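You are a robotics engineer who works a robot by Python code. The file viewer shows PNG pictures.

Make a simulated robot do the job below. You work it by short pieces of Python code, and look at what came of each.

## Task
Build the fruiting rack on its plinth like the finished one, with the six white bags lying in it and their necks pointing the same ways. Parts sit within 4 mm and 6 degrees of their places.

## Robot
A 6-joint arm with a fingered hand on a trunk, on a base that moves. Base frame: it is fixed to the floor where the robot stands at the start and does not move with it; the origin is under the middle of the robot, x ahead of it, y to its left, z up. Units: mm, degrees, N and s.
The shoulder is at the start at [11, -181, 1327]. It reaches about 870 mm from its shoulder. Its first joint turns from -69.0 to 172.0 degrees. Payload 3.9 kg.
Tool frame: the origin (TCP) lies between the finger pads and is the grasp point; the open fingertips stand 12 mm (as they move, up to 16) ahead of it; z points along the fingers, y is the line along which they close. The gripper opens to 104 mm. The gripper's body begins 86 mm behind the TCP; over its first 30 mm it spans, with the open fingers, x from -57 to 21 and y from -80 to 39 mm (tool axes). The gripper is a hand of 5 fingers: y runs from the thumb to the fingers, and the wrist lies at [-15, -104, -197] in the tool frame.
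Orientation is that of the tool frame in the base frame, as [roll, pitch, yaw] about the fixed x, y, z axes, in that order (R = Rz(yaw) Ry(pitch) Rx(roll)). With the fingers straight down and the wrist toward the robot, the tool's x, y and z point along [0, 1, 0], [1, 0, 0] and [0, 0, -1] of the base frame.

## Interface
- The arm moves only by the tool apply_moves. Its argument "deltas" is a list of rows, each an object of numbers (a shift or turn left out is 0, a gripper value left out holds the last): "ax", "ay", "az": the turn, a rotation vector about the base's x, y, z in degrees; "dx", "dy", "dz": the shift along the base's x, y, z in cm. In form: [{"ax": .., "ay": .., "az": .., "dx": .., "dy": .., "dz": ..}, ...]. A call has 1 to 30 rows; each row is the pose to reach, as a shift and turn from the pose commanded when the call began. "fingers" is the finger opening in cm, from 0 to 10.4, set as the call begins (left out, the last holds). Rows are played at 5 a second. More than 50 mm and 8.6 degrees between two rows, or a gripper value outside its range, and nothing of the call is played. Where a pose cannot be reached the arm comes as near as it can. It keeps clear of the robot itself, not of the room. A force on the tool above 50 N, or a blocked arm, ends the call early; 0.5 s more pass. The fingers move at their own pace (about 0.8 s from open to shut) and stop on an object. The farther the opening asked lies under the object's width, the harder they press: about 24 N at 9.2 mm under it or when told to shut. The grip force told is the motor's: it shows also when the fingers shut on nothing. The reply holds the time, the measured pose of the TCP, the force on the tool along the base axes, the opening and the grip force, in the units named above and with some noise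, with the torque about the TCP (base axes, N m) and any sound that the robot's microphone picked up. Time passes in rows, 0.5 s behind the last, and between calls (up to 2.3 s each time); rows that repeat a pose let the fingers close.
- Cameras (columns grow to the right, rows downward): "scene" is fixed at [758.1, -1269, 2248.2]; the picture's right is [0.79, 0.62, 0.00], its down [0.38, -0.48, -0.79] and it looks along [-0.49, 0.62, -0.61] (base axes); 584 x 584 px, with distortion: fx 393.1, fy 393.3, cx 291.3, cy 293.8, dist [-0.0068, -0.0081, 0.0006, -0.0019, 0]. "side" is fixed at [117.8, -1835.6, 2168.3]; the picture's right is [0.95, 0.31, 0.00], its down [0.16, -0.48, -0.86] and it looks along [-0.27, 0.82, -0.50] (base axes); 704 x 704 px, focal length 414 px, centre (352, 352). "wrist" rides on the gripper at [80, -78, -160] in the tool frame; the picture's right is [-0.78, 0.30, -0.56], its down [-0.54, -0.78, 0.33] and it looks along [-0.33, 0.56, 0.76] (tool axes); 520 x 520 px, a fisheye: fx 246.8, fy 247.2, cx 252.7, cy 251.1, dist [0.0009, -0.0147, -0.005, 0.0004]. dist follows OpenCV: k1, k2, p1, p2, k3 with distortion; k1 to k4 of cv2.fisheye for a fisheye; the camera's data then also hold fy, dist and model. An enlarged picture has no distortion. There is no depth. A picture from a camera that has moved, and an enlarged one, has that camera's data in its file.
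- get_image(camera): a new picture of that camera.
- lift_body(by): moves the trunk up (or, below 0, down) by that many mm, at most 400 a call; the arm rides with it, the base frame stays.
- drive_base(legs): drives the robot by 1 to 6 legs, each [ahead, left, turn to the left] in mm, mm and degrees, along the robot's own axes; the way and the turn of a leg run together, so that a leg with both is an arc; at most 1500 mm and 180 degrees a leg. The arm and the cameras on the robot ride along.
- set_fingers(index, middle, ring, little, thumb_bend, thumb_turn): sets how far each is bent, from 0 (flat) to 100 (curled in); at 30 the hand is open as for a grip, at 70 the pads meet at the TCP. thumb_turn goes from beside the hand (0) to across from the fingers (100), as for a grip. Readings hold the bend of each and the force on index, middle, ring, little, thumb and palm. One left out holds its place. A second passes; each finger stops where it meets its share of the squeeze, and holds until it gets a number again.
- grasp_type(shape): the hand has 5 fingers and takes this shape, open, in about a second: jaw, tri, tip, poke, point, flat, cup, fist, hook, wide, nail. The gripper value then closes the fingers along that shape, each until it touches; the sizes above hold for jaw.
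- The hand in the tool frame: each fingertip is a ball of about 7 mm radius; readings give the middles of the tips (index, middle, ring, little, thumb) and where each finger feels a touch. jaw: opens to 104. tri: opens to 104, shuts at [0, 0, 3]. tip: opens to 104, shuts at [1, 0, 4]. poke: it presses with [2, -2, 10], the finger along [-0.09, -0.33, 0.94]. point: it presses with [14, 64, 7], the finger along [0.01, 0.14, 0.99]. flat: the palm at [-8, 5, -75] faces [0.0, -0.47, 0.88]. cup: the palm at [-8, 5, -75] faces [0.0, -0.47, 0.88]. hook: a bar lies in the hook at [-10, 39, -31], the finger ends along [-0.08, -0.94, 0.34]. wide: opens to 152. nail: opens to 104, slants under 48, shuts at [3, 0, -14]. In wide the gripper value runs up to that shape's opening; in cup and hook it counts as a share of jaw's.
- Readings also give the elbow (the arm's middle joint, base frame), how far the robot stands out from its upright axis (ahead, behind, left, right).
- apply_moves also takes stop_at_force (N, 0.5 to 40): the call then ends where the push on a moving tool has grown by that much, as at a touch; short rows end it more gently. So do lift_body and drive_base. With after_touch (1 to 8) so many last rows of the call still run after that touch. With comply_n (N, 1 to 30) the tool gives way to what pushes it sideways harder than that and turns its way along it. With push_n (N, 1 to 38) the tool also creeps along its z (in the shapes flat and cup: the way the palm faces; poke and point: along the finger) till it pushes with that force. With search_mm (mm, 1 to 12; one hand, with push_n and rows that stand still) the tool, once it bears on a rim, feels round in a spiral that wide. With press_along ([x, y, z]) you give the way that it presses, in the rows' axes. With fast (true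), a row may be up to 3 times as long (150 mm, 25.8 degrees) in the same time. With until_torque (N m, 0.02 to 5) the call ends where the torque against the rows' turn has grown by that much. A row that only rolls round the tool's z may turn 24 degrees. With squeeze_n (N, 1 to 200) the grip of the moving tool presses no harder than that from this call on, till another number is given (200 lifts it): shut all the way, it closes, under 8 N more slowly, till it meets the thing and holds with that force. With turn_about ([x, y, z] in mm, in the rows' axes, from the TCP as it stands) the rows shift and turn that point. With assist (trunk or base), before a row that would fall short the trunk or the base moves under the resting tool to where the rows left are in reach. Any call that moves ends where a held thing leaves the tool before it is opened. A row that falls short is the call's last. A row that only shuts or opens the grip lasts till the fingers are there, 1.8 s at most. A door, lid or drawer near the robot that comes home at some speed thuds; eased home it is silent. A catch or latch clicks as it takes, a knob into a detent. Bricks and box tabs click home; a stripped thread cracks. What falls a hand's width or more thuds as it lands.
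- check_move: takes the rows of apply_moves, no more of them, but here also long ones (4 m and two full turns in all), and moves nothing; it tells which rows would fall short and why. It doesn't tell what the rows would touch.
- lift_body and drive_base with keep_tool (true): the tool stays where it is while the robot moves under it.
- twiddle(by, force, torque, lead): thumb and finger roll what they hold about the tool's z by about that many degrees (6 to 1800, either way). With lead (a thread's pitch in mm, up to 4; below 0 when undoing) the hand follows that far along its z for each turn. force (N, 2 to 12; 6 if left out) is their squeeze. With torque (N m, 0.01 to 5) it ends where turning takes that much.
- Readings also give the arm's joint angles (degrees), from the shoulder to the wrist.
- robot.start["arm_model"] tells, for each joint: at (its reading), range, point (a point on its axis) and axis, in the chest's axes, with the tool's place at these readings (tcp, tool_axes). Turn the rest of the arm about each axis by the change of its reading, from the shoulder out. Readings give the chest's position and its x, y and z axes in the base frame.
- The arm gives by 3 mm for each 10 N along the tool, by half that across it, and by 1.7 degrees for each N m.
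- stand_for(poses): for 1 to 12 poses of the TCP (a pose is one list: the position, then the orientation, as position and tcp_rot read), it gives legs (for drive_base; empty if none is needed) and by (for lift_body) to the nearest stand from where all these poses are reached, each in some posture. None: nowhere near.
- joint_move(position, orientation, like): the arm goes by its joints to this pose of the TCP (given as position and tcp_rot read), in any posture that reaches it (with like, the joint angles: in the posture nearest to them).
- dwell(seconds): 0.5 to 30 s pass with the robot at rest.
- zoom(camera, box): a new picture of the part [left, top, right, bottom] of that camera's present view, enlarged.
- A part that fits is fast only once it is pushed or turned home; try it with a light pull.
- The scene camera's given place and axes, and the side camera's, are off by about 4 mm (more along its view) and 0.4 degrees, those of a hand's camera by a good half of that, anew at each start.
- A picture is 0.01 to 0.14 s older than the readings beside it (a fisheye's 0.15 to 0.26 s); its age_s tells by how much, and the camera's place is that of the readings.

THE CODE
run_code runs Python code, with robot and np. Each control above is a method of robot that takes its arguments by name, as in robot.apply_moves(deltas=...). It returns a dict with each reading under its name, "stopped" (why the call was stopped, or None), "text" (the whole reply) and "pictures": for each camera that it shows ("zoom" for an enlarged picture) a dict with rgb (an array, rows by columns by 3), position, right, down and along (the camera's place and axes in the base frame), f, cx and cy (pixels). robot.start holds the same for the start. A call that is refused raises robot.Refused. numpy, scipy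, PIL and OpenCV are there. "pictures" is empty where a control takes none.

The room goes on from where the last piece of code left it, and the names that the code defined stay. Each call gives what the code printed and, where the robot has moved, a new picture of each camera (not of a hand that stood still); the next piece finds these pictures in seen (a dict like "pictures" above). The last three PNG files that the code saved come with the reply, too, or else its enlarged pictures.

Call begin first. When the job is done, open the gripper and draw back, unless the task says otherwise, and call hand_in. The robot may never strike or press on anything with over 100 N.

Request:
begin()

```text
The code runs in /workdir/runs/start0.
clock: 0.0
position: [356.1, -665.1, 936.3]
tcp_rot: [180.0, -0.2, 89.9]
force: [0.3, -1.4, 0.2]
torque: [0.0, -0.01, 0.02]
finger_gap: 103.7
finger_force: 0.1
shape: jaw
bend: [30.0, 30.0, 30.0, 30.0, 30.0, 97.0]
finger forces: [0.0, 0.0, 0.1, 0.0, 0.0, 0.0]
fingertips: [[6.6, 57.8, 3.5], [-11.3, 58.7, 3.2], [-27.5, 58.6, -0.4], [-42.5, 57.2, -19.1], [0.2, -59.4, 3.0]]
joint angles: [-22.4, 82.8, 0.0, 73.8, 109.4, -32.2, -31.2]
elbow: [24.4, -511.2, 1275.8]
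trunk travel left (down, up): [-429.0, 28.0]
robot x, y, heading: [-1.7, -3.0, -0.1]
stands out: [433.0, 284.0, 284.0, 727.0]
chest position: [-28.5, -6.5, 1326.6]
chest axes: [[1.0, 0.0, -0.0026], [0.0, 1.0, 0.0048], [0.0026, -0.0048, 1.0]]
at 0 s; pictures: scene, wrist, side
```

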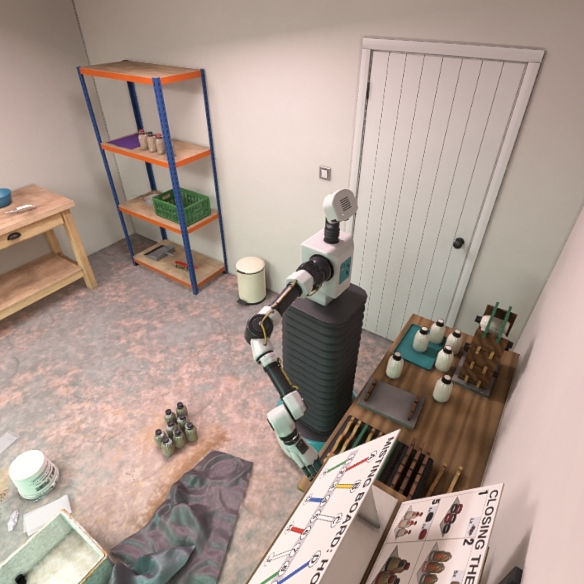

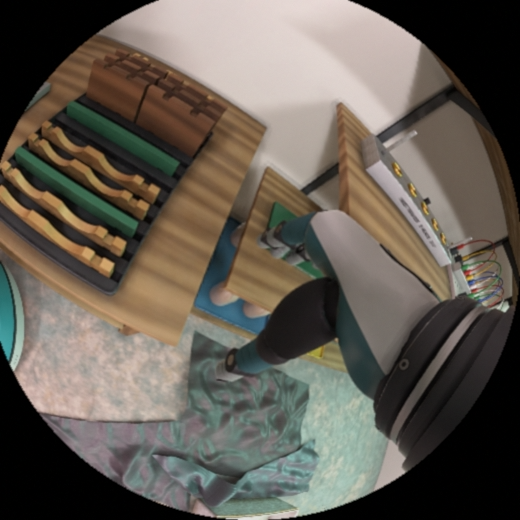

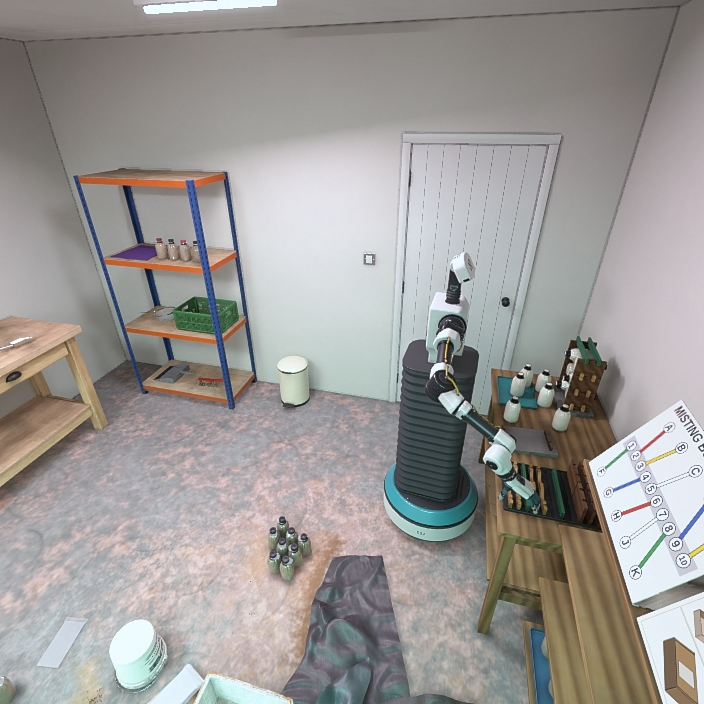

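```python
import pickle, cv2
from PIL import Image
print(robot.start.keys())
print(robot.start['arm_model'])
def save(p,name): Image.fromarray(p['rgb']).save(name)
r=robot.zoom('scene',[380,290,530,440]); z1=r['pictures']['zoom']; print({k:v for k,v in z1.items() if k!='rgb'}, z1['rgb'].shape); save(z1,'z1.png')
r=robot.zoom('side',[490,325,610,445]); z2=r['pictures']['zoom']; save(z2,'z2.png')
r=robot.zoom('side',[485,415,615,545]); z3=r['pictures']['zoom']; save(z3,'z3.png')
```

```text
dict_keys(['stopped', 'text', 'clock', 'position', 'tcp_rot', 'force', 'torque', 'finger_gap', 'finger_force', 'shape', 'bend', 'finger forces', 'fingertips', 'joint angles', 'elbow', 'trunk travel left (down, up)', 'robot x, y, heading', 'stands out', 'chest position', 'chest axes', 'pictures', 'arm_model'])
{'at': [-22.38, 82.78, 0.0, 73.79, 109.44, -32.24, -31.19], 'range': [[-66.0, 170.0], [-23.0, 147.0], [0.0, 0.0], [2.0, 144.0], [-164.0, 164.0], [-115.0, 115.0], [-172.0, 172.0]], 'point': [[40.2, -105.3, 1.6], [40.2, -175.0, 1.9], [35.4, -273.5, -9.2], [52.0, -503.5, -46.3], [127.7, -559.0, -84.8], [282.5, -669.4, -185.5], [315.7, -669.7, -229.4]], 'axis': [[0.0, -1.0, 0.0048], [-0.9246, 0.0018, 0.3809], [0.0, 0.0, 0.0], [0.3778, -0.1212, 0.9179], [0.8745, -0.2788, -0.3968], [-0.4124, -0.858, -0.3062], [0.6037, -0.0057, -0.7972]], 'slides': [False, False, False, False, False, False, False], 'tcp': [387.3, -655.9, -382.6], 'tool_axes': [[-0.0005, 1.0, -0.0075], [1.0, 0.0005, 0.0023], [0.0023, -0.0075, -1.0]]}
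Traceback (most recent call last):
  File "code1", line 6, in <module>
    r=robot.zoom('scene',[380,290,530,440]); z1=r['pictures']['zoom']; print({k:v for k,v in z1.items() if k!='rgb'}, z1['rgb'].shape); save(z1,'z1.png')
TypeError: Robot.__getattr__.<locals>.call() takes 0 positional arguments but 2 were given
at 0 s; pictures: none, as the robot has not moved
```

```python
def zoom(cam,box,name=None):
    r=robot.zoom(camera=cam,box=box); z=r['pictures']['zoom']
    if name: save(z,name)
    return z
z1=zoom('scene',[380,290,530,440],'z1.png'); print({k:v for k,v in z1.items() if k!='rgb'}, z1['rgb'].shape)
z2=zoom('side',[490,325,610,445],'z2.png')
z3=zoom('side',[485,415,615,545],'z3.png')
```

```text
{'position': array([  758.1, -1269. ,  2248.2]), 'right': array([0.7884, 0.6152, 0.    ]), 'down': array([ 0.377 , -0.4832, -0.7901]), 'along': array([-0.4861,  0.623 , -0.6129]), 'f': 1509.8, 'cx': -341.2, 'cy': 16.9, 'age_s': 0.036} (584, 584, 3)
at 0 s; pictures: z1.png, z2.png, z3.png
```

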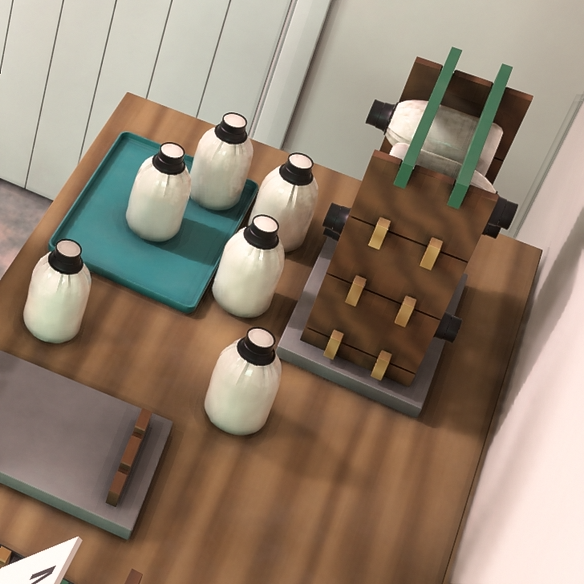

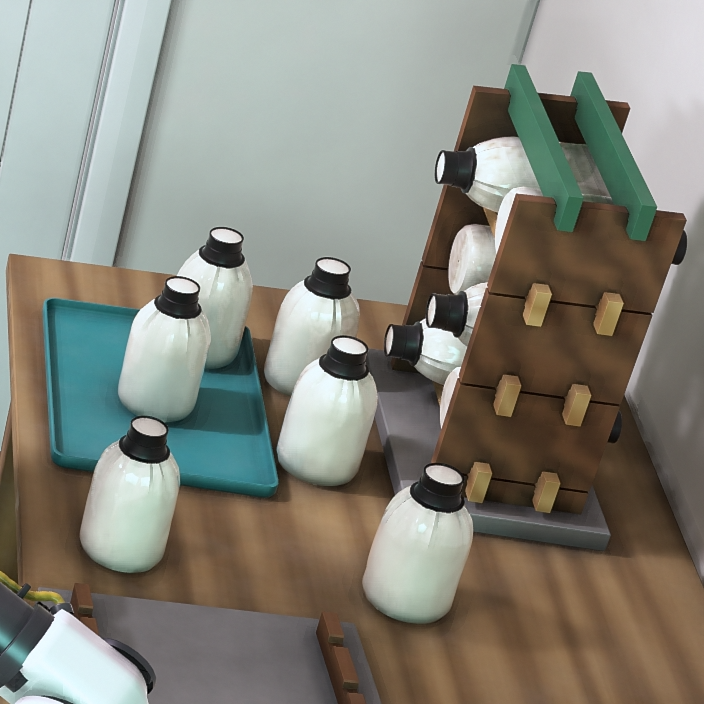

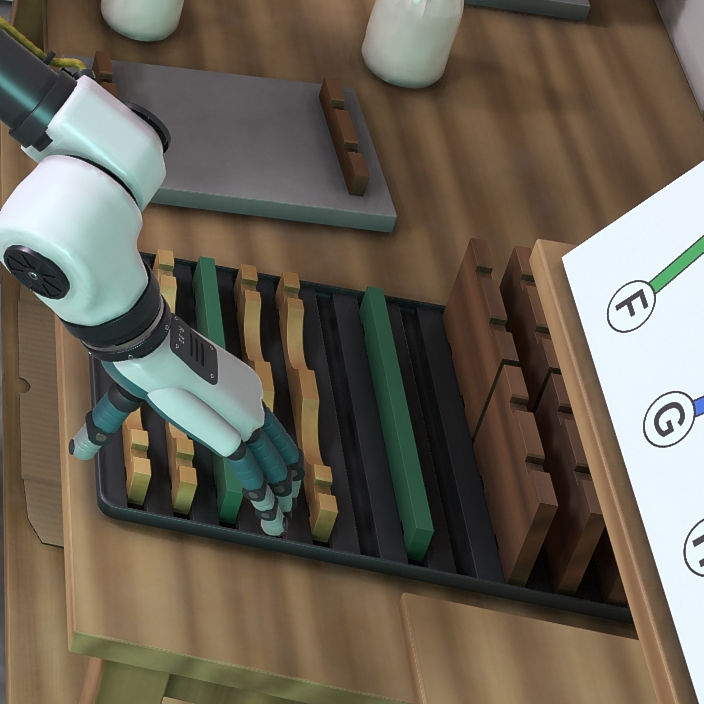

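```python
for c,p in robot.start['pictures'].items(): print(c,{k:v for k,v in p.items() if k!='rgb'})
src='''
import numpy as np, cv2, pickle
from PIL import Image, ImageDraw
from scipy.spatial.transform import Rotation as Rot
def Rcam(p):
    R=np.array([p['right'],p['down'],p['along']],float)
    u,s,vt=np.linalg.svd(R); return u@vt
def Kof(p): return np.array([[p['f'],0,p['cx']],[0,p.get('fy',p['f']),p['cy']],[0,0,1.]])
def ray(p,uv):
    uv=np.array(uv,float).reshape(-1,1,2); K=Kof(p)
    if p.get('dist') is not None:
        if 'fish' in str(p.get('model','')):
            n=cv2.fisheye.undistortPoints(uv,K,np.array(p['dist'],float)).reshape(-1,2)
        else: n=cv2.undistortPoints(uv,K,np.array(p['dist'],float)).reshape(-1,2)
    else: n=(uv.reshape(-1,2)-[p['cx'],p['cy']])/p['f']
    d=np.c_[n,np.ones(len(n))]@Rcam(p); d/=np.linalg.norm(d,axis=1)[:,None]
    return d
def proj(p,X):
    X=np.array(X,float).reshape(-1,3); c=(X-np.array(p['position']))@Rcam(p).T; K=Kof(p)
    if p.get('dist') is not None:
        if 'fish' in str(p.get('model','')):
            r=np.hypot(c[:,0],c[:,1]); th=np.arctan2(r,c[:,2]); k=p['dist']
            td=th*(1+k[0]*th**2+k[1]*th**4+k[2]*th**6+k[3]*th**8)
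            return np.c_[K[0,0]*td*c[:,0]/r+K[0,2],K[1,1]*td*c[:,1]/r+K[1,2]]
        return cv2.projectPoints(c,np.zeros(3),np.zeros(3),K,np.array(p['dist'],float))[0].reshape(-1,2)
    return c[:,:2]/c[:,2:]*p['f']+[p['cx'],p['cy']]
def onz(p,uv,z):
    d=ray(p,uv); o=np.array(p['position'],float); return o+d*((z-o[2])/d[:,2])[:,None]
def onplane(p,uv,P0,n):
    d=ray(p,uv); o=np.array(p['position'],float); n=np.array(n,float); return o+d*(((np.array(P0)-o)@n)/(d@n))[:,None]
def tri(obs):
    A=np.zeros((3,3));b=np.zeros(3)
    for p,uv in obs:
        d=ray(p,uv)[0];M=np.eye(3)-np.outer(d,d);A+=M;b+=M@np.array(p['position'])
    X=np.linalg.solve(A,b)
    e=[float(np.linalg.norm(np.cross(X-np.array(p['position']),ray(p,uv)[0]))) for p,uv in obs]
    return X,np.round(e,1)
def save(p,name): Image.fromarray(p['rgb']).save(name)
'''
open('h.py','w').write(src); exec(src)
np.set_printoptions(precision=1,suppress=True,linewidth=160)
# matches z1 (scene) - z2 (side)
M={'bagA top':((68,249),(149,427)),'bagB':((171,150),(182,285)),'bagC':((234,120),(226,236)),'bagD':((299,161),(333,266)),'bagE':((264,224),(349,345)),'bagF':((260,338),(444,473)),
'table corner':((128,93),(8,254)),'model plinth':((421,408),(609,534)),'wall top L':((373,151),(516,195)),'wall top R':((497,194),(686,213)),'far wall L':((416,57),(473,86)),'far wall R':((533,95),(629,103))}
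for k,(a,b) in M.items(): print(k,*tri([(z1,a),(z2,b)]))
print('plinth', *tri([(z1,(129,533)),(z3,(396,216))]))
print('plinth', *tri([(z1,(172,423)),(z3,(355,88))]))
```

```text
scene {'position': array([  758.1, -1269. ,  2248.2]), 'right': array([0.7884, 0.6152, 0.    ]), 'down': array([ 0.377 , -0.4832, -0.7901]), 'along': array([-0.4861,  0.623 , -0.6129]), 'f': 393.1, 'cx': 291.3, 'cy': 293.8, 'fy': 393.3, 'dist': array([-0.0068, -0.0081,  0.0006, -0.0019,  0.    ]), 'model': 'radial', 'age_s': 0.036}
wrist {'position': array([ 280. , -583.7, 1095.4]), 'right': array([ 0.298 , -0.7767,  0.555 ]), 'down': array([-0.7771, -0.535 , -0.3315]), 'along': array([ 0.5544, -0.3325, -0.7629]), 'f': 246.8, 'cx': 252.7, 'cy': 251.1, 'fy': 247.2, 'dist': array([ 0.0009, -0.0147, -0.005 ,  0.0004]), 'model': 'fisheye', 'age_s': 0.203}
side {'position': array([  117.8, -1835.6,  2168.3]), 'right': array([0.9491, 0.3148, 0.    ]), 'down': array([ 0.1582, -0.477 , -0.8646]), 'along': array([-0.2722,  0.8206, -0.5025]), 'f': 413.6, 'cx': 352.0, 'cy': 352.0, 'age_s': 0.085}
bagA top [369.4  26.9 918.7] [0.7 0.7]
bagB [398.9 259.  927. ] [0.4 0.4]
bagC [441.  364.8 926.7] [0.2 0.2]
bagD [535.4 340.6 926. ] [0.3 0.3]
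bagE [540.5 206.4 924. ] [0.6 0.6]
bagF [601.6  30.1 923.1] [0.7 0.7]
table corner [257.8 508.1 781.4] [1.7 1.7]
model plinth [775.1 156.  806.9] [0.1 0.1]
wall top L [ 625.8  175.9 1115.5] [0.4 0.4]
wall top R [ 752.   178.8 1121.9] [1. 1.]
far wall L [ 613.7  371.6 1116.8] [0.6 0.6]
far wall R [ 741.   377.1 1119.7] [0.6 0.6]
plinth [ 574.6 -206.5  805.5] [1.6 1.6]
plinth [553.8 -41.7 806.1] [0.6 0.6]
at 0 s; pictures: none, as the robot has not moved
```

```python
S=robot.start['pictures']
print(tri([(S['scene'],(400,430)),(S['side'],(677,402))]))
print(tri([(S['scene'],(327,457)),(S['side'],(588,462))]))
print(onz(z3,[(75,648),(400,600),(105,510),(150,250),(445,310),(640,635)],785))
src2='''
last={}
def note(r):
    last.update({k:v for k,v in r.items() if k not in('pictures',)}); return r
def Rof(r): return Rot.from_euler('xyz',r['tcp_rot'],degrees=True)
def brief(r,tag=''):
    print(tag,'pos',np.array(r['position']),'rot',np.array(r['tcp_rot']),'F',np.array(r['force']),'T',list(r['torque']),'gap',r['finger_gap'],'ff',r['finger_force'],'stop:',r['stopped'])
def rows_to(p0,R0,p,R,step=40,astep=7):
    dp=np.array(p,float)-p0; rv=(R*R0.inv()).as_rotvec(degrees=True)
    n=int(max(1,np.ceil(np.linalg.norm(dp)/step),np.ceil(np.linalg.norm(rv)/astep)))
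    return [row(dp*(i+1)/n,rv*(i+1)/n) for i in range(n)]
def row(d,rv=(0,0,0)):
    return dict(dx=float(d[0])/10,dy=float(d[1])/10,dz=float(d[2])/10,ax=float(rv[0]),ay=float(rv[1]),az=float(rv[2]))
def state():
    return note(robot.dwell(seconds=0.5))
def goto(p,R=None,step=40,astep=7,quiet=False,**kw):
    p0=np.array(last['position'],float);R0=Rof(last)
    if R is None: R=R0
    rows=rows_to(p0,R0,p,R,step,astep)
    if len(rows)>30:
        dp=np.array(p,float)-p0; rv=(R*R0.inv()).as_rotvec()
        r=goto(p0+dp/2,Rot.from_rotvec(rv/2)*R0,step,astep,quiet,**kw)
        if r['stopped']: return r
        return goto(p,R,step,astep,quiet,**kw)
    r=note(robot.apply_moves(deltas=rows,**kw))
    if not quiet or r['stopped']: brief(r)
    return r
def chk(p,R=None):
    p0=np.array(last['position'],float);R0=Rof(last)
    if R is None: R=R0
    r=robot.check_move(deltas=[row(np.array(p)-p0,(R*R0.inv()).as_rotvec(degrees=True))]); print(r['text'])
def Rdown(yaw=0):
    return Rot.from_euler('z',yaw,degrees=True)*Rot.from_matrix(np.array([[0,1,0],[1,0,0],[0,0,-1.]]).T)
def img(cam,name=None):
    p=robot.get_image(camera=cam)['pictures'][cam]
    if name: save(p,name)
    return p
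def zoom(cam,box,name=None):
    r=robot.zoom(camera=cam,box=[float(b) for b in box]); z=r['pictures']['zoom']
    if name: save(z,name)
    return z
'''
open('h2.py','w').write(src2); exec(src2)
note(robot.start)
chk([356,-560,1120],Rdown())
chk([356,-400,1120],Rdown())
chk([420,-300,1120],Rdown(90))
```

```text
(array([ 645.7, -753.6, 1518. ]), array([0.2, 0.2]))
(array([ 494.3, -778.6, 1282.4]), array([0.6, 0.6]))
[[ 328.4 -706.7  785. ]
 [ 547.6 -593.2  785. ]
 [ 346.9 -578.4  785. ]
 [ 379.7 -288.9  785. ]
 [ 608.8 -283.8  785. ]
 [ 704.8 -571.   785. ]]
would fall short: row 1 (row 1: the arm can't take that pose from this posture; short by 197.0 mm and 0.0 degrees; the last pose is in reach with the trunk moved by -300.0 mm; with assist the robot looks for a place from which the rows are in reach)
fingertips at the last pose, as now bent (base frame): [[413.0, -551.0, 1118.0], [414.0, -568.0, 1117.0], [414.0, -585.0, 1122.0], [412.0, -600.0, 1141.0], [296.0, -557.0, 1119.0]]
would fall short: row 1 (row 1: the arm can't take that pose from this posture; short by 307.0 mm and 0.0 degrees; the last pose is in reach with the trunk moved by -250.0 mm; with assist the robot looks for a place from which the rows are in reach)
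fingertips at the last pose, as now bent (base frame): [[413.0, -391.0, 1118.0], [414.0, -408.0, 1117.0], [414.0, -425.0, 1122.0], [412.0, -440.0, 1141.0], [296.0, -397.0, 1119.0]]
would fall short: row 1 (row 1: the arm can't take that pose from this posture; short by 370.0 mm and 81.0 degrees; another posture of the arm reaches the last pose; with assist the robot looks for a place from which the rows are in reach)
fingertips at the last pose, as now bent (base frame): [[413.0, -239.0, 1118.0], [430.0, -238.0, 1117.0], [447.0, -238.0, 1122.0], [462.0, -240.0, 1141.0], [419.0, -356.0, 1119.0]]
at 0 s; pictures: scene, wrist, side
```

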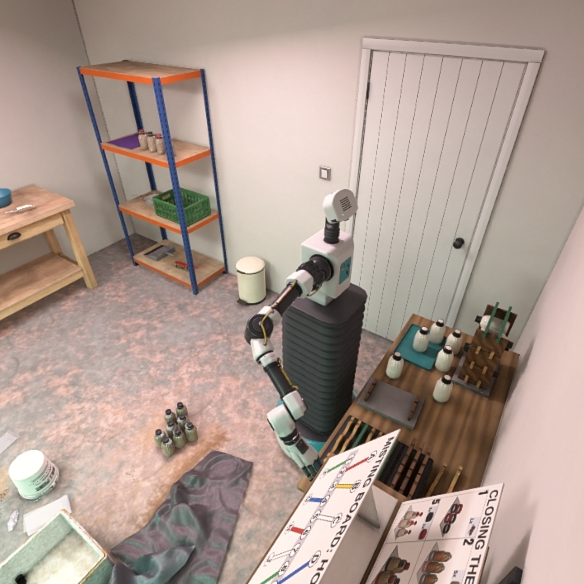

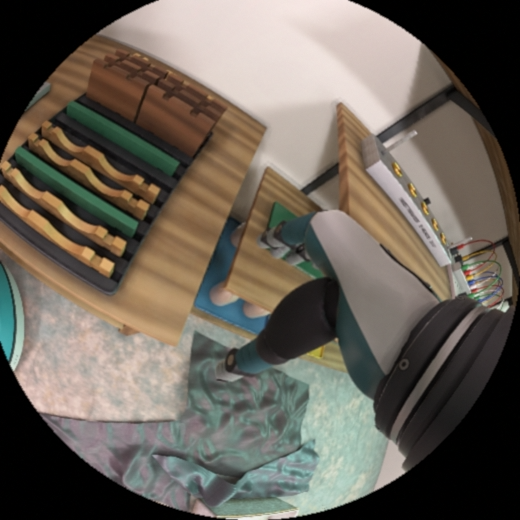

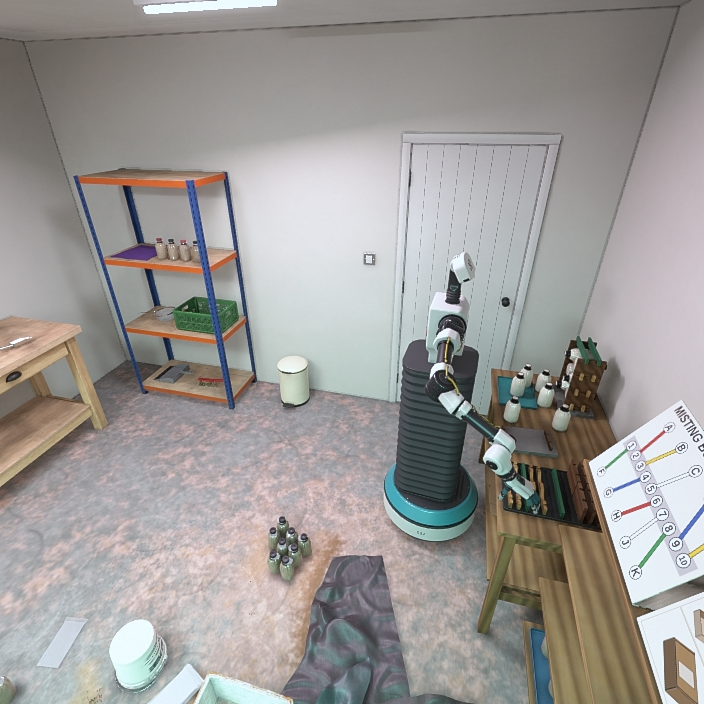

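```python
src3='''
AM=robot.start['arm_model']
Q0=np.array(AM['at']);JP=np.array(AM['point']);JA=np.array(AM['axis']);JR=np.array(AM['range'])
ACT=[0,1,3,4,5,6]
T0p=np.array(AM['tcp']);T0R=Rot.from_matrix(np.array(AM['tool_axes']).T).as_matrix()
def rodr(a,t):
    a=a/np.linalg.norm(a);K=np.array([[0,-a[2],a[1]],[a[2],0,-a[0]],[-a[1],a[0],0]]);return np.eye(3)+np.sin(t)*K+(1-np.cos(t))*K@K
def chest(r=None):
    r=r or last
    return np.array(r['chest position'],float),Rot.from_matrix(np.array(r['chest axes']).T).as_matrix()
def fk(q,ch=None,full=False):
    cp,cR=ch if ch is not None else chest()
    R=cR.copy();t=cp.copy();pts=[];ax=[]
    for i in ACT:
        pts.append(R@JP[i]+t);ax.append(R@JA[i])
        Ri=rodr(JA[i],np.radians(q[i]-Q0[i]));t=t+R@(JP[i]-Ri@JP[i]);R=R@Ri
    p=R@T0p+t;Rt=R@T0R
    if full: return p,Rt,np.array(pts),np.array(ax)
    return p,Rt
def ik(p,R,q,ch=None,it=60):
    q=np.array(q,float).copy();Rm=R.as_matrix() if hasattr(R,'as_matrix') else R
    for k in range(it):
        pp,Rt,pts,ax=fk(q,ch,True)
        e=np.r_[(np.array(p)-pp),300*Rot.from_matrix(Rm@Rt.T).as_rotvec()]
        if np.linalg.norm(e)<0.2: break
        J=np.r_[np.cross(ax,pp-pts).T,300*ax.T]
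        dq=J.T@np.linalg.solve(J@J.T+100*np.eye(6),e)
        m=np.abs(dq).max()
        if m>0.3: dq*=0.3/m
        q[ACT]+=np.degrees(dq); q[ACT]=np.clip(q[ACT],JR[ACT,0],JR[ACT,1])
    return q,float(np.linalg.norm(e))
def ikall(p,R,ch=None,n=30):
    rng=np.random.default_rng(0);out=[]
    for k in range(n):
        q=rng.uniform(JR[:,0],JR[:,1]);q,e=ik(p,R,q,ch)
        if e<1 and not any(np.abs(q-o).max()<3 for o in out): out.append(q)
    return out
def margin(q): return float(np.min(np.minimum(q[ACT]-JR[ACT,0],JR[ACT,1]-q[ACT])))
'''
open('h3.py','w').write(src3); exec(src3)
print(fk(last['joint angles'],full=True))
for p,y in [([356,-560,1120],0),([400,-430,850],0),([400,-430,950],0),([460,-130,830],0),([460,-130,1000],0),([460,-130,1150],0),([460,-130,830],90),([460,-130,1000],90),([460,-130,1150],90),([460,-130,1000],-90),([650,-430,880],0)]:
    print(p,y)
    for q in ikall(p,Rdown(y)): print('   ',q, fk(q,full=True)[2][2])
```

```text
(array([ 357.8, -660.8,  939.9]), array([[-0.,  1., -0.],
       [ 1.,  0., -0.],
       [-0., -0., -1.]]), array([[  11.7, -111.8, 1327.6],
       [  11.7, -181.5, 1327.6],
       [  23.4, -509.8, 1277.9],
       [  99. , -565.1, 1238.9],
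       [ 253.6, -675. , 1137.3],
       [ 286.6, -675.1, 1093.3]]), array([[ 0. , -1. ,  0. ],
       [-0.9, -0. ,  0.4],
       [ 0.4, -0.1,  0.9],
       [ 0.9, -0.3, -0.4],
       [-0.4, -0.9, -0.3],
       [ 0.6, -0. , -0.8]]))
[356, -560, 1120] 0
[400, -430, 850] 0
    [ -11.3   55.2    0.    83.4 -118.1   38.1  171.3] [   3.6 -453.1 1136.4]
    [-12.9  43.    0.  101.9  35.3 -49.2  10.7] [ -13.9 -407.  1084.9]
[400, -430, 950] 0
    [ -44.8  110.7    0.    96.1 -113.6    8.2 -135.4] [ 115.5 -491.1 1389.1]
    [ -19.9   79.     0.    95.8 -109.3   34.4 -170. ] [  18.1 -506.3 1258.1]
    [-24.7  70.3   0.  115.6  40.3 -43.4  36.2] [  -8.1 -493.  1213.6]
    [-42.6  91.    0.  112.9  25.  -24.8  68. ] [  37.4 -512.3 1311.4]
[460, -130, 830] 0
    [  2.3 -17.5   0.   96.4 -16.4 -61.3  -2.2] [  53.4  -82.  1013.3]
[460, -130, 1000] 0
[460, -130, 1150] 0
[460, -130, 830] 90
    [  23.8   11.7    0.    61.4 -132.5   89.8   82.9] [ 169.3 -248.6 1042.9]
    [ 22.4   0.5   0.   79.3  38.1 -99.3 -83.1] [ 164.6 -184.7 1032.6]
[460, -130, 1000] 90
    [  30.6   14.7    0.    82.8 -126.5  109.7  103.2] [ 199.8 -265.2 1066.8]
[460, -130, 1150] 90
[460, -130, 1000] -90
[650, -430, 880] 0
at 0 s; pictures: none, as the robot has not moved
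```

```python
z4=zoom('scene',[390,425,487,522],'z1.png')
z5=zoom('scene',[320,370,430,480],'z2.png')
z6=zoom('wrist',[0,40,260,300],'z3.png')
```

```text
at 0 s; pictures: z1.png, z2.png, z3.png
```

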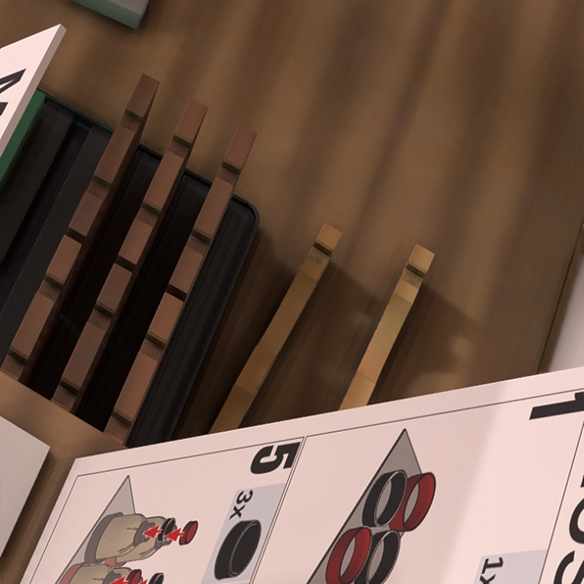

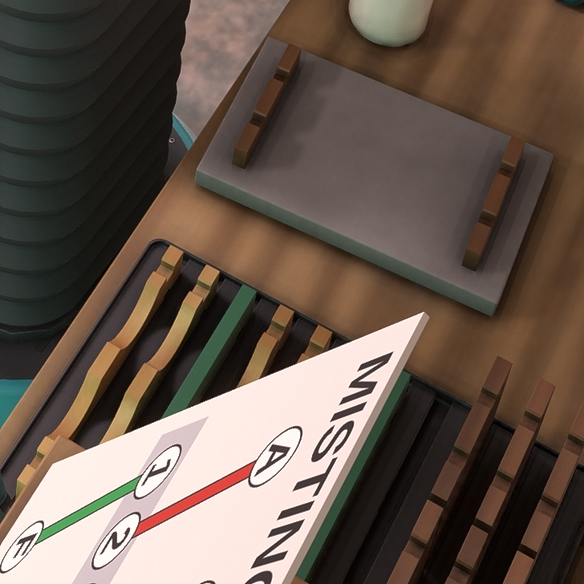

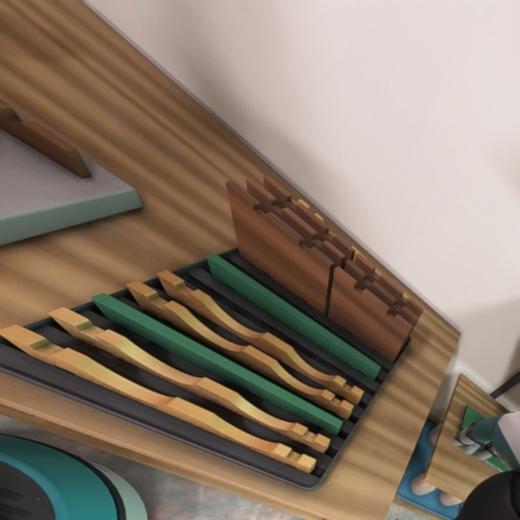

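```python
import time, os
print(os.cpu_count())
src4='''
def rodrB(a,t):
    a=a/np.linalg.norm(a);K=np.array([[0,-a[2],a[1]],[a[2],0,-a[0]],[-a[1],a[0],0]]);return np.eye(3)+np.sin(t)[:,None,None]*K+(1-np.cos(t))[:,None,None]*(K@K)
def fkB(q):
    N=len(q);R=np.tile(np.eye(3),(N,1,1));t=np.zeros((N,3));pts=[];ax=[]
    for i in ACT:
        pts.append(R@JP[i]+t);ax.append(R@JA[i])
        Ri=rodrB(JA[i],np.radians(q[:,i]-Q0[i]));t=t+np.einsum('nij,nj->ni',R,JP[i]-Ri@JP[i]);R=R@Ri
    return R@T0p+t,R@T0R,np.stack(pts,1),np.stack(ax,1)
def ikB(p,Rm,q,it=50):
    q=q.copy()
    for k in range(it):
        pp,Rt,pts,ax=fkB(q)
        e=np.c_[p-pp,300*Rot.from_matrix(Rm@Rt.transpose(0,2,1)).as_rotvec()]
        J=np.concatenate([np.cross(ax,pp[:,None]-pts),300*ax],2).transpose(0,2,1)
        dq=np.einsum('nji,nj->ni',J,np.linalg.solve(J@J.transpose(0,2,1)+100*np.eye(6),e[...,None])[...,0])
        m=np.abs(dq).max(1);dq*=np.minimum(1,0.35/(m+1e-9))[:,None]
        q[:,ACT]=np.clip(q[:,ACT]+np.degrees(dq),JR[ACT,0],JR[ACT,1])
    return q,np.linalg.norm(e,axis=1)
'''
open('h4.py','w').write(src4); exec(src4)
xs=np.arange(200,901,50);ys=np.arange(-750,201,50)
G=np.array([[x,y] for y in ys for x in xs],float)
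cp=np.array([-28.5,-6.5,1326.6])
def rmap(z,R):
    P=np.c_[G,np.full(len(G),z)]-cp
    res=[]
    for seed in ([0,40,0,90,35,-60,0],[20,30,0,70,-125,70,120]):
        best=np.zeros(len(G),bool)
        for j7 in (-100,0,100):
            s=np.array(seed,float);s[6]=j7
            q,e=ikB(P,np.tile(R.as_matrix(),(len(G),1,1)),np.tile(s,(len(G),1)),40)
            res.append((e<1,q[:,5]<0))
    A=np.any([a&b for a,b in res],0);B=np.any([a&~b for a,b in res],0)
    return np.where(A&B,'#',np.where(A,'a',np.where(B,'b','.'))).reshape(len(ys),len(xs))
t=time.time()
for yaw in (0,45,90,-45):
    ms=[rmap(z,Rdown(yaw)) for z in (830,930,1030,1130,1200)]
    print('yaw',yaw,'x 200..900; z 830,930,1030,1130,1200')
    for i,y in list(enumerate(ys))[::-1]: print('%5d'%y,' | '.join(''.join(m[i]) for m in ms))
print(time.time()-t)
```

```text
2
yaw 0 x 200..900; z 830,930,1030,1130,1200
  200 ............... | ............... | ............... | ............... | ...............
  150 ............... | ............... | ............... | ............... | ...............
  100 ............... | ............... | ............... | ............... | ...............
   50 ............... | ............... | ............... | ............... | ...............
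    0 .........a..... | ............... | ..........a.... | ............... | ..........a....
  -50 .......aaa..... | .........aa.... | .........aa.... | .........aa.... | .........aa....
 -100 ......aaaa..... | .......aaaa.... | ........aaa.... | ........aaaa... | ........aaa....
 -150 ...aaaaaaa..... | .....aaaaaa.... | ...b.aaaaaa.... | ......aaaaaa... | .......aaaaa...
 -200 aaa#aaaaaa..... | .b####aaaaa.... | ...###aaaaa.... | ...bbb#aaaaa... | ........aaaa...
 -250 a####aaa##..... | .b####aaa##.... | ..bb###aaaa.... | ...bbb#aaaaa... | ...bbbb.aaa....
 -300 a###aaa###..... | ..####aa###.... | ...b###aa##.... | ....###aa##.... | ....#bbaa##....
 -350 a###aa###a..... | ...##aa###..... | ....##aa###.... | .....#aaa##.... | .....#aa###....
 -400 .a#aa####...... | ....#aa###..... | .....#a####.... | .....#aa###.... | .....#aa###....
 -450 .aa######...... | ....a#####..... | .....a####..... | ......a###..... | ......a###.....
 -500 ..######....... | ....#####...... | .....#####..... | .....b####..... | ......####.....
 -550 ..#####........ | ....####....... | .....####...... | .....b###...... | .....b###......
 -600 .b####......... | ....###a....... | .....###....... | .....###....... | .....###.......
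 -650 b####.......... | ...###......... | ....b##........ | .....##........ | .....##........
 -700 ##a............ | ..##a.......... | ....#a......... | ....##......... | ....##.........
 -750 ............... | ##a............ | ..##........... | ...#........... | ...#...........
yaw 45 x 200..900; z 830,930,1030,1130,1200
  200 ............... | ............... | ............... | ............... | ...............
  150 ............... | ............... | ............... | ............... | ...............
  100 ........b...... | ............... | ............... | ............... | ...............
   50 .......b#...... | ........b#..... | .........#..... | .........#a.... | ........b#.....
    0 bbbbbb###...... | ....bbb###..... | .....bbb##a.... | ......bb###.... | .......b###....
  -50 bbbb#####...... | bbbbb#####..... | ..bbbb#####.... | ......b####.... | .......b###....
 -100 #########...... | bbb#######..... | ..bbb######.... | ....bbb####.... | .......b###....
 -150 #########...... | bb########..... | ..bb#######.... | ....bbb####.... | .bb...bb###....
 -200 #########...... | bb########..... | ..b#######a.... | ...b#bb####.... | ....bbbb###....
 -250 #########...... | .b########..... | ...#######..... | ....######a.... | ...b##bb##.....
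 -300 ########a...... | ...######a..... | ....######..... | ....######..... | ....######.....
 -350 b#######....... | ...######...... | ....######..... | ....b#####..... | ....b#####.....
 -400 .######a....... | ...#####a...... | ....b####...... | .....####...... | ....b####......
 -450 .######........ | ...#####....... | ....b###a...... | .....####...... | .....####......
 -500 b#####......... | ...####........ | ....####....... | ....b###....... | ....b###.......
 -550 #####.......... | ...###......... | ....###........ | ....###........ | ....###........
 -600 ###a........... | ..###.......... | ...###......... | ....##......... | ...b##.........
 -650 a.............. | .##a........... | ..##........... | ...#a.......... | ...#a..........
 -700 ............... | a.............. | .#............. | .ba............ | .#.............
 -750 ............... | ............... | ............... | ............... | ...............
yaw 90 x 200..900; z 830,930,1030,1130,1200
  200 ............... | ............... | .......b....... | .......b....... | .......b.......
  150 .....bb........ | .....bbb....... | ......bb....... | ......bb....... | ......bb.......
  100 ...bbbb........ | ....bbbb....... | .....bbb#...... | ......bb#...... | .......b#......
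   50 bbbbbb#a....... | ..bbbbb#....... | .....bb##...... | .......b#...... | .......b#......
    0 bbbb####....... | bbbbb###a...... | .....bb##...... | .......b#...... | ........#......
  -50 b#######....... | bbbbb####...... | .....bb##...... | .......b#...... | ........b......
 -100 ########....... | bbbbb####...... | bbb.bbbb#...... | .......bb...... | ........b......
 -150 ########....... | b##b####a...... | bbbbbbbb#...... | bb......b...... | b.a.....b......
 -200 #######a....... | ########....... | .b##bbbb#...... | .b##....b...... | .baa....b......
 -250 #######........ | .#######....... | ..###bbb#...... | ..##....b...... | ..#a....b......
 -300 #######........ | .#######....... | ..b###bb....... | ...#a...a...... | ...a...........
 -350 ######a........ | ..#####........ | ...###b#....... | ...#a.......... | ...a...........
 -400 ######......... | ..#####........ | ...##bb........ | ...#a.......... | ...a...........
 -450 #####.......... | ..####......... | ...##bb........ | ...#........... | ...a...........
 -500 ####........... | .b###.......... | ..b#bb......... | ...a........... | ...............
 -550 ##a............ | .###........... | ..##b.......... | ..b............ | ..#............
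 -600 #.............. | ###............ | .ba............ | ............... | ..a............
 -650 ............... | a.............. | #.............. | .#............. | .a.............
 -700 ............... | ............... | ............... | ............... | ...............
 -750 ............... | ............... | ............... | ............... | ...............
yaw -45 x 200..900; z 830,930,1030,1130,1200
  200 ............... | ............... | ............... | ............... | ...............
  150 ............... | ............... | ............... | ............... | ...............
  100 ............... | ............... | ............... | ............... | ...............
   50 ............... | ............... | ............... | ............... | ...............
    0 ............... | ............... | ............... | ............... | ...............
  -50 ........a...... | ............... | ............... | ..........a.... | ..........a....
 -100 .......aa...... | ........aa..... | .........aa.... | .........aa.... | .........aa....
 -150 ......aaa...... | .......aaa..... | ........aaa.... | ........aaa.... | ........aaa....
 -200 ...aaaaaaa..... | .....aaaaaa.... | ......aaaaa.... | ......aaaaa.... | .......aaaa....
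 -250 aaaaaaaaaa..... | ..aaaaaaaaa.... | ...aaaaaaaa.... | .....aaaaaa.... | .......aaaa....
 -300 aaaaaaaaaa..... | .aaaaaaaaa..... | ..##aaaaaaa.... | ......aaaaa.... | .......aaaa....
 -350 aaaaaaaaa...... | a###aaaaaa..... | ..b###aaaaa.... | ...bb.aaaaa.... | .......aaaa....
 -400 aaaaaaaaa...... | ..####aaaa..... | ...####aaaa.... | ....bb#aaaa.... | ....#..aaaa....
 -450 aa###aaaa...... | ...####aaa..... | ....###aaa..... | .....###aaa.... | ....bbbaaa.....
 -500 .a#####a....... | ...#####a...... | .....###aa..... | .....###aa..... | .....###aa.....
 -550 .#######....... | ....####a...... | .....###a...... | .....###aa..... | .....###aa.....
 -600 .######........ | ....####....... | .....###a...... | .....###a...... | .....###a......
 -650 .####a......... | ...b###a....... | .....##a....... | .....##a....... | .....##a.......
 -700 #aaa#.......... | ...##aa........ | ....##a........ | .....#a........ | ....baa........
 -750 ###a........... | ...a#.......... | ....a#......... | ....aa......... | ....a#.........
13.719446182250977
at 0 s; pictures: none, as the robot has not moved
```

```python
def chkrows(p,R=None,verbose=True):
    p0=np.array(last['position'],float);R0=Rof(last)
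    if R is None: R=R0
    rows=rows_to(p0,R0,p,R)
    if len(rows)>30: rows=rows[len(rows)%2-1::2] if False else rows[::-2][::-1]
    r=robot.check_move(deltas=rows)
    if verbose: print(r['text'].split('\n')[0])
    return r
r=chkrows([470,-540,1020],Rdown(0)); print(r)
```

```text
every row is in reach
{'stopped': None, 'text': 'every row is in reach\nfingertips at the last pose, as now bent (base frame): [[527.0, -531.0, 1018.0], [528.0, -548.0, 1017.0], [528.0, -565.0, 1022.0], [526.0, -580.0, 1041.0], [410.0, -537.0, 1019.0]]', 'every row is in reach': '', 'fingertips at the last pose, as now bent (base frame)': [[527.0, -531.0, 1018.0], [528.0, -548.0, 1017.0], [528.0, -565.0, 1022.0], [526.0, -580.0, 1041.0], [410.0, -537.0, 1019.0]], 'pictures': {}}
at 0 s; pictures: scene, wrist, side
```

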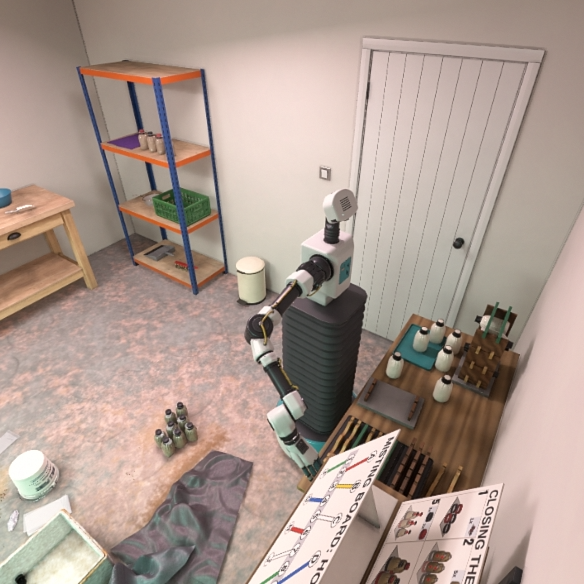

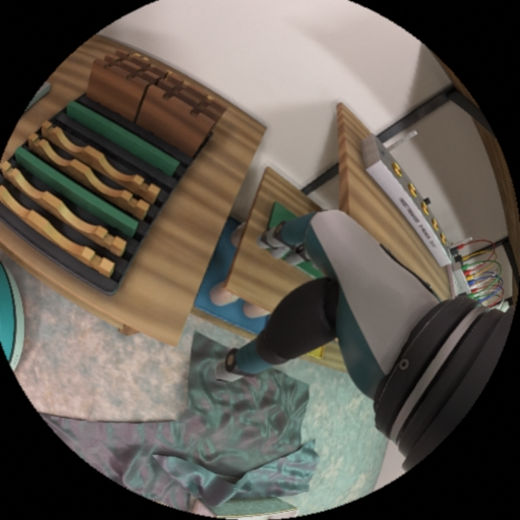

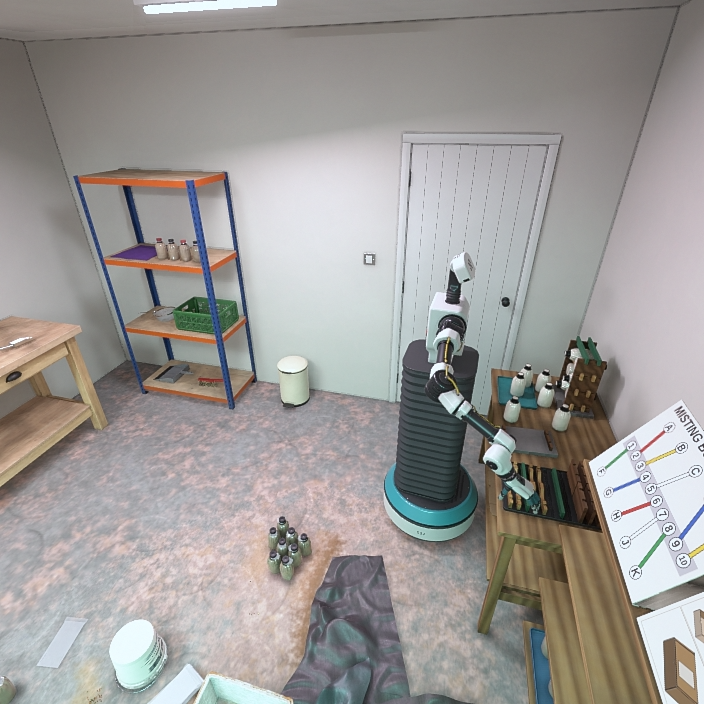

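```python
r=goto([470,-540,1020],Rdown(0)); print(r['joint angles'], r['pictures'].keys())
print(fk(r['joint angles'])[0])
src5='''
def zat(cam,X,half,name=None,p=None):
    p=p or img(cam); u=proj(p,X)[0]; W=p['rgb'].shape[1]
    u=np.clip(u,half,W-half)
    return zoom(cam,[u[0]-half,u[1]-half,u[0]+half,u[1]+half],name)
def ortho(ps,O,ex,ey,w,h,s=3):
    # plane picture: pixel (c,r) -> O+ex*c/s+ey*r/s
    if isinstance(ps,dict): ps=[ps]
    c,r=np.meshgrid(np.arange(int(w*s)),np.arange(int(h*s)))
    X=np.array(O,float)+c[...,None]/s*np.array(ex,float)+r[...,None]/s*np.array(ey,float)
    out=np.zeros(c.shape+(3,),np.uint8)
    for p in ps:
        uv=proj(p,X.reshape(-1,3)).reshape(c.shape+(2,)).astype(np.float32);H,W=p['rgb'].shape[:2]
        m=(uv[...,0]>=0)&(uv[...,0]<=W-1)&(uv[...,1]>=0)&(uv[...,1]<=H-1)&(((X-np.array(p['position']))@np.array(p['along']))>0)
        im=cv2.remap(np.ascontiguousarray(p['rgb']),uv[...,0],uv[...,1],cv2.INTER_CUBIC);out[m]=im[m]
    return out
def top(ps,x0,x1,y0,y1,z,s=3,name=None,grid=20,polys=(),gain=1.0):
    # x to the right, y up
    im=ortho(ps,[x0,y1,z],[1,0,0],[0,-1,0],x1-x0,y1-y0,s)
    if gain!=1: im=(255*(im/255.)**(1/gain)).astype(np.uint8)
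    I=Image.fromarray(im);d=ImageDraw.Draw(I)
    if grid:
        for x in range(int(np.ceil(x0/grid)*grid),int(x1),grid):
            d.line([((x-x0)*s,0),((x-x0)*s,6)],fill=(255,255,0));d.text(((x-x0)*s-8,7),str(x),fill=(255,255,0))
            for y in range(int(np.ceil(y0/grid)*grid),int(y1),grid): d.ellipse([(x-x0)*s-1,(y1-y)*s-1,(x-x0)*s+1,(y1-y)*s+1],fill=(0,255,255))
        for y in range(int(np.ceil(y0/grid)*grid),int(y1),grid): d.text((2,(y1-y)*s-5),str(y),fill=(255,255,0))
    for P in polys: d.line([((a[0]-x0)*s,(y1-a[1])*s) for a in P],fill=(255,0,0))
    if name: I.save(name)
    return I
def mosaic(cam,pts,half):
    p=img(cam); return [p]+[zat(cam,X,half,p=p) for X in pts]
'''
open('h5.py','w').write(src5); exec(src5)
mA=mosaic('wrist',[[x,y,810] for x in (400,500,620) for y in (-340,-430,-520)],55)
print({k:v for k,v in mA[1].items() if k!='rgb'})
top(mA,330,680,-600,-270,812,3,'z1.png')
```

```text
pos [ 469.1 -536.3 1022.2] rot [180.   -0.3  90. ] F [ 0.9  0.4 -0.3] T [-0.01, 0.0, 0.03] gap 103.5 ff 0.0 stop: None
[7.2, 63.7, 0.0, 94.2, 61.6, -62.0, 4.2] dict_keys([])
[ 469.9 -530.  1025.5]
{'position': array([ 391.1, -456.1, 1181.9]), 'right': array([ 0.3, -0.8,  0.6]), 'down': array([-0.8, -0.5, -0.3]), 'along': array([ 0.6, -0.3, -0.8]), 'f': 230.8, 'cx': 494.9, 'cy': 24.7, 'age_s': 0.221}
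at 2 s; pictures: scene, wrist, side, z1.png
```

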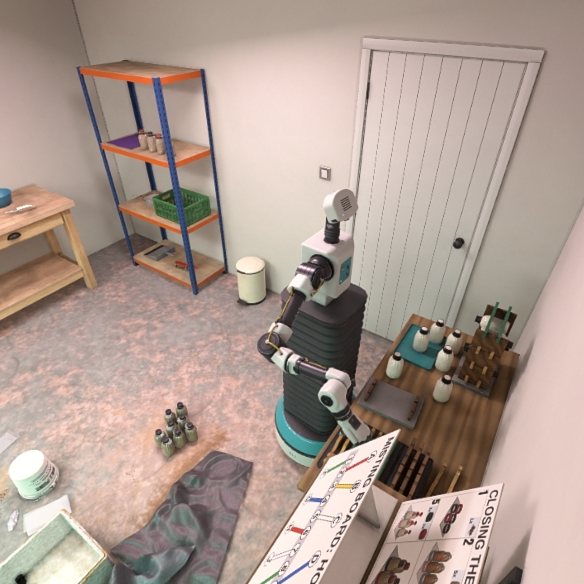

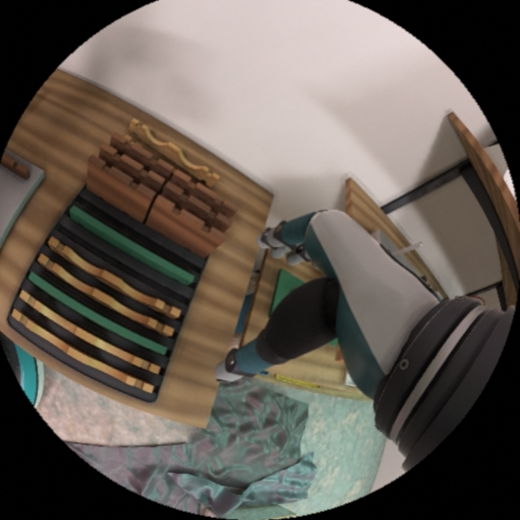

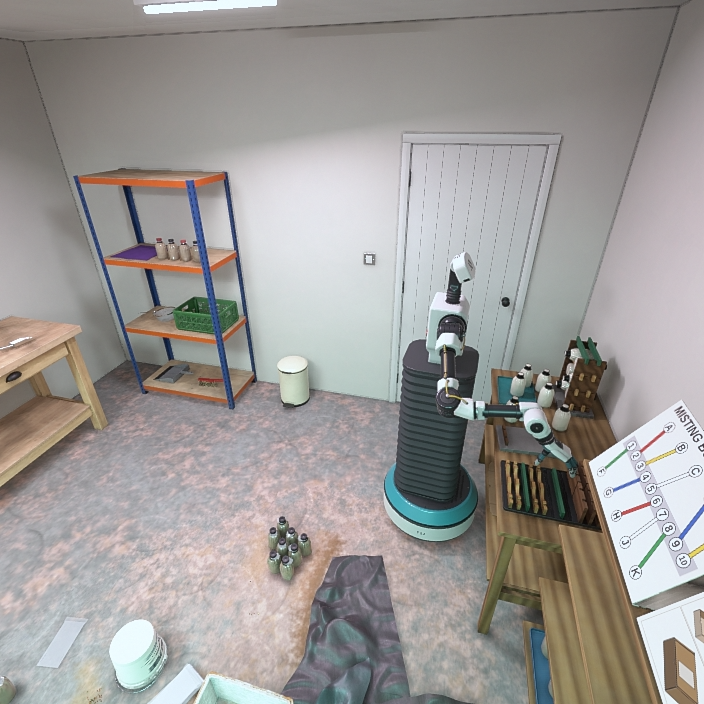

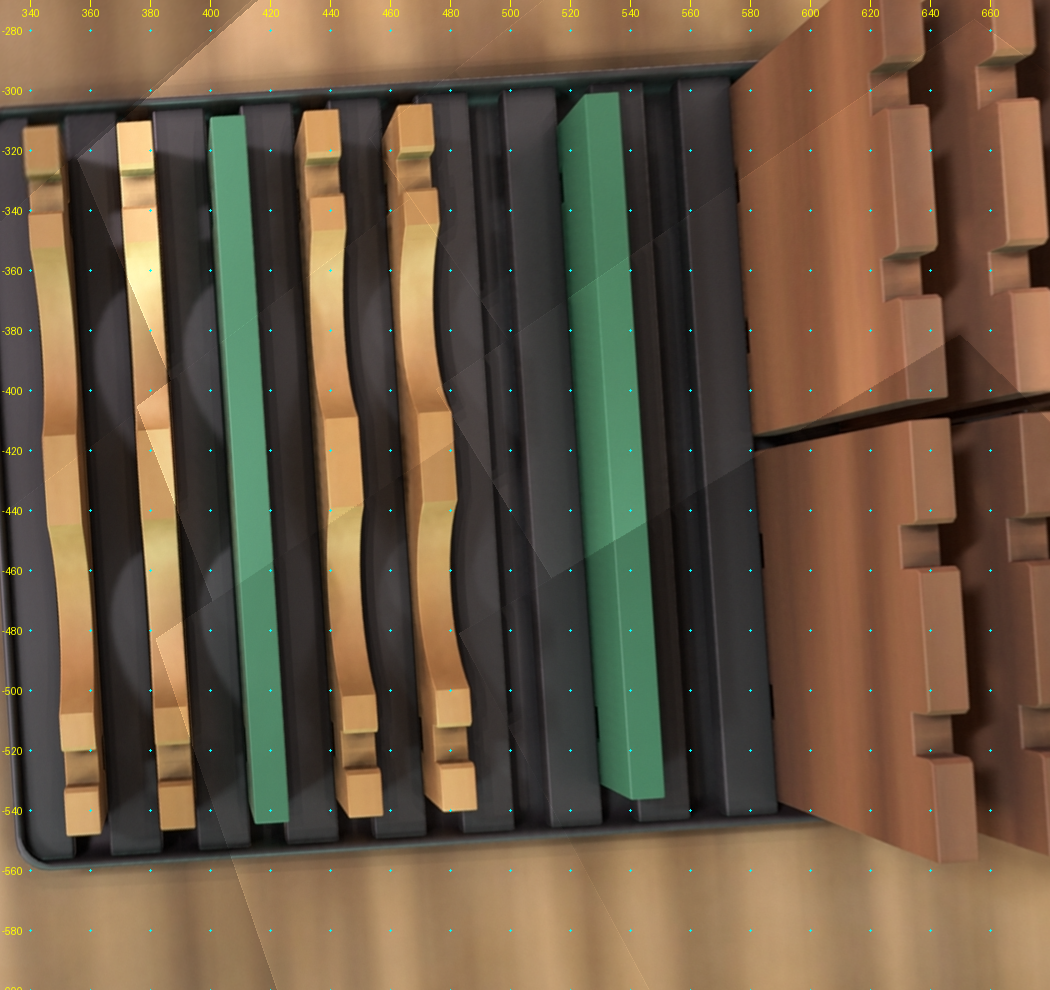

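```python
for i in range(5):
    r=state(); print(r['position'],r['tcp_rot'],r['robot x, y, heading'],r['chest position'],r['force'],r['joint angles'])
print(r['text'])
for i in range(3): print(img('wrist')['position'])
zat('wrist',[720,-430,830],70,'z1.png')
zoom('side',[495,450,605,560],'z2.png');
```

```text
[469.0, -536.7, 1022.1] [180.0, -0.3, 89.9] [-1.7, -3.0, -0.1] [-28.4, -4.8, 1326.7] [-0.5, -0.1, -1.1] [7.2, 63.7, 0.0, 94.2, 61.6, -62.0, 4.2]
[468.9, -536.8, 1022.2] [180.0, -0.3, 89.9] [-1.7, -3.0, -0.1] [-28.4, -4.8, 1326.7] [-0.1, -0.5, -0.3] [7.2, 63.7, 0.0, 94.2, 61.6, -62.0, 4.2]
[469.0, -536.8, 1022.2] [180.0, -0.3, 89.9] [-1.7, -3.0, -0.1] [-28.4, -4.8, 1326.7] [-0.1, 0.3, 0.1] [7.2, 63.7, 0.0, 94.2, 61.6, -62.0, 4.2]
[469.0, -536.7, 1022.2] [180.0, -0.3, 89.9] [-1.7, -3.0, -0.1] [-28.4, -4.8, 1326.7] [-0.2, 0.5, 0.6] [7.2, 63.7, 0.0, 94.2, 61.6, -62.0, 4.2]
[469.0, -536.7, 1022.1] [180.0, -0.3, 89.9] [-1.7, -3.0, -0.1] [-28.4, -4.8, 1326.7] [0.2, -0.2, -0.3] [7.2, 63.7, 0.0, 94.2, 61.6, -62.0, 4.2]
clock: 4.7
position: [469.0, -536.7, 1022.1]
tcp_rot: [180.0, -0.3, 89.9]
force: [0.2, -0.2, -0.3]
mean force: [0.22, -0.14, -0.25]
torque: [-0.02, -0.01, -0.02]
finger_gap: 103.5
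finger_force: 0.0
shape: jaw
bend: [30.0, 30.0, 30.0, 30.0, 30.0, 97.0]
finger forces: [0.0, 0.0, 0.0, 0.1, 0.1, 0.0]
fingertips: [[6.6, 57.8, 3.5], [-11.3, 58.7, 3.2], [-27.5, 58.6, -0.4], [-42.5, 57.2, -19.1], [0.2, -59.4, 3.0]]
joint angles: [7.2, 63.7, 0.0, 94.2, 61.6, -62.0, 4.2]
elbow: [58.3, -477.6, 1186.3]
trunk travel left (down, up): [-429.0, 28.0]
robot x, y, heading: [-1.7, -3.0, -0.1]
stands out: [545.0, 284.0, 284.0, 599.0]
chest position: [-28.4, -4.8, 1326.7]
chest axes: [[1.0, 0.0, -0.0031], [0.0, 1.0, 0.0042], [0.0031, -0.0042, 1.0]]
[ 390.9 -456.5 1181.9]
[ 390.9 -456.5 1181.9]
[ 390.9 -456.5 1181.9]
at 5 s; pictures: scene, wrist, side, z1.png, z2.png
```

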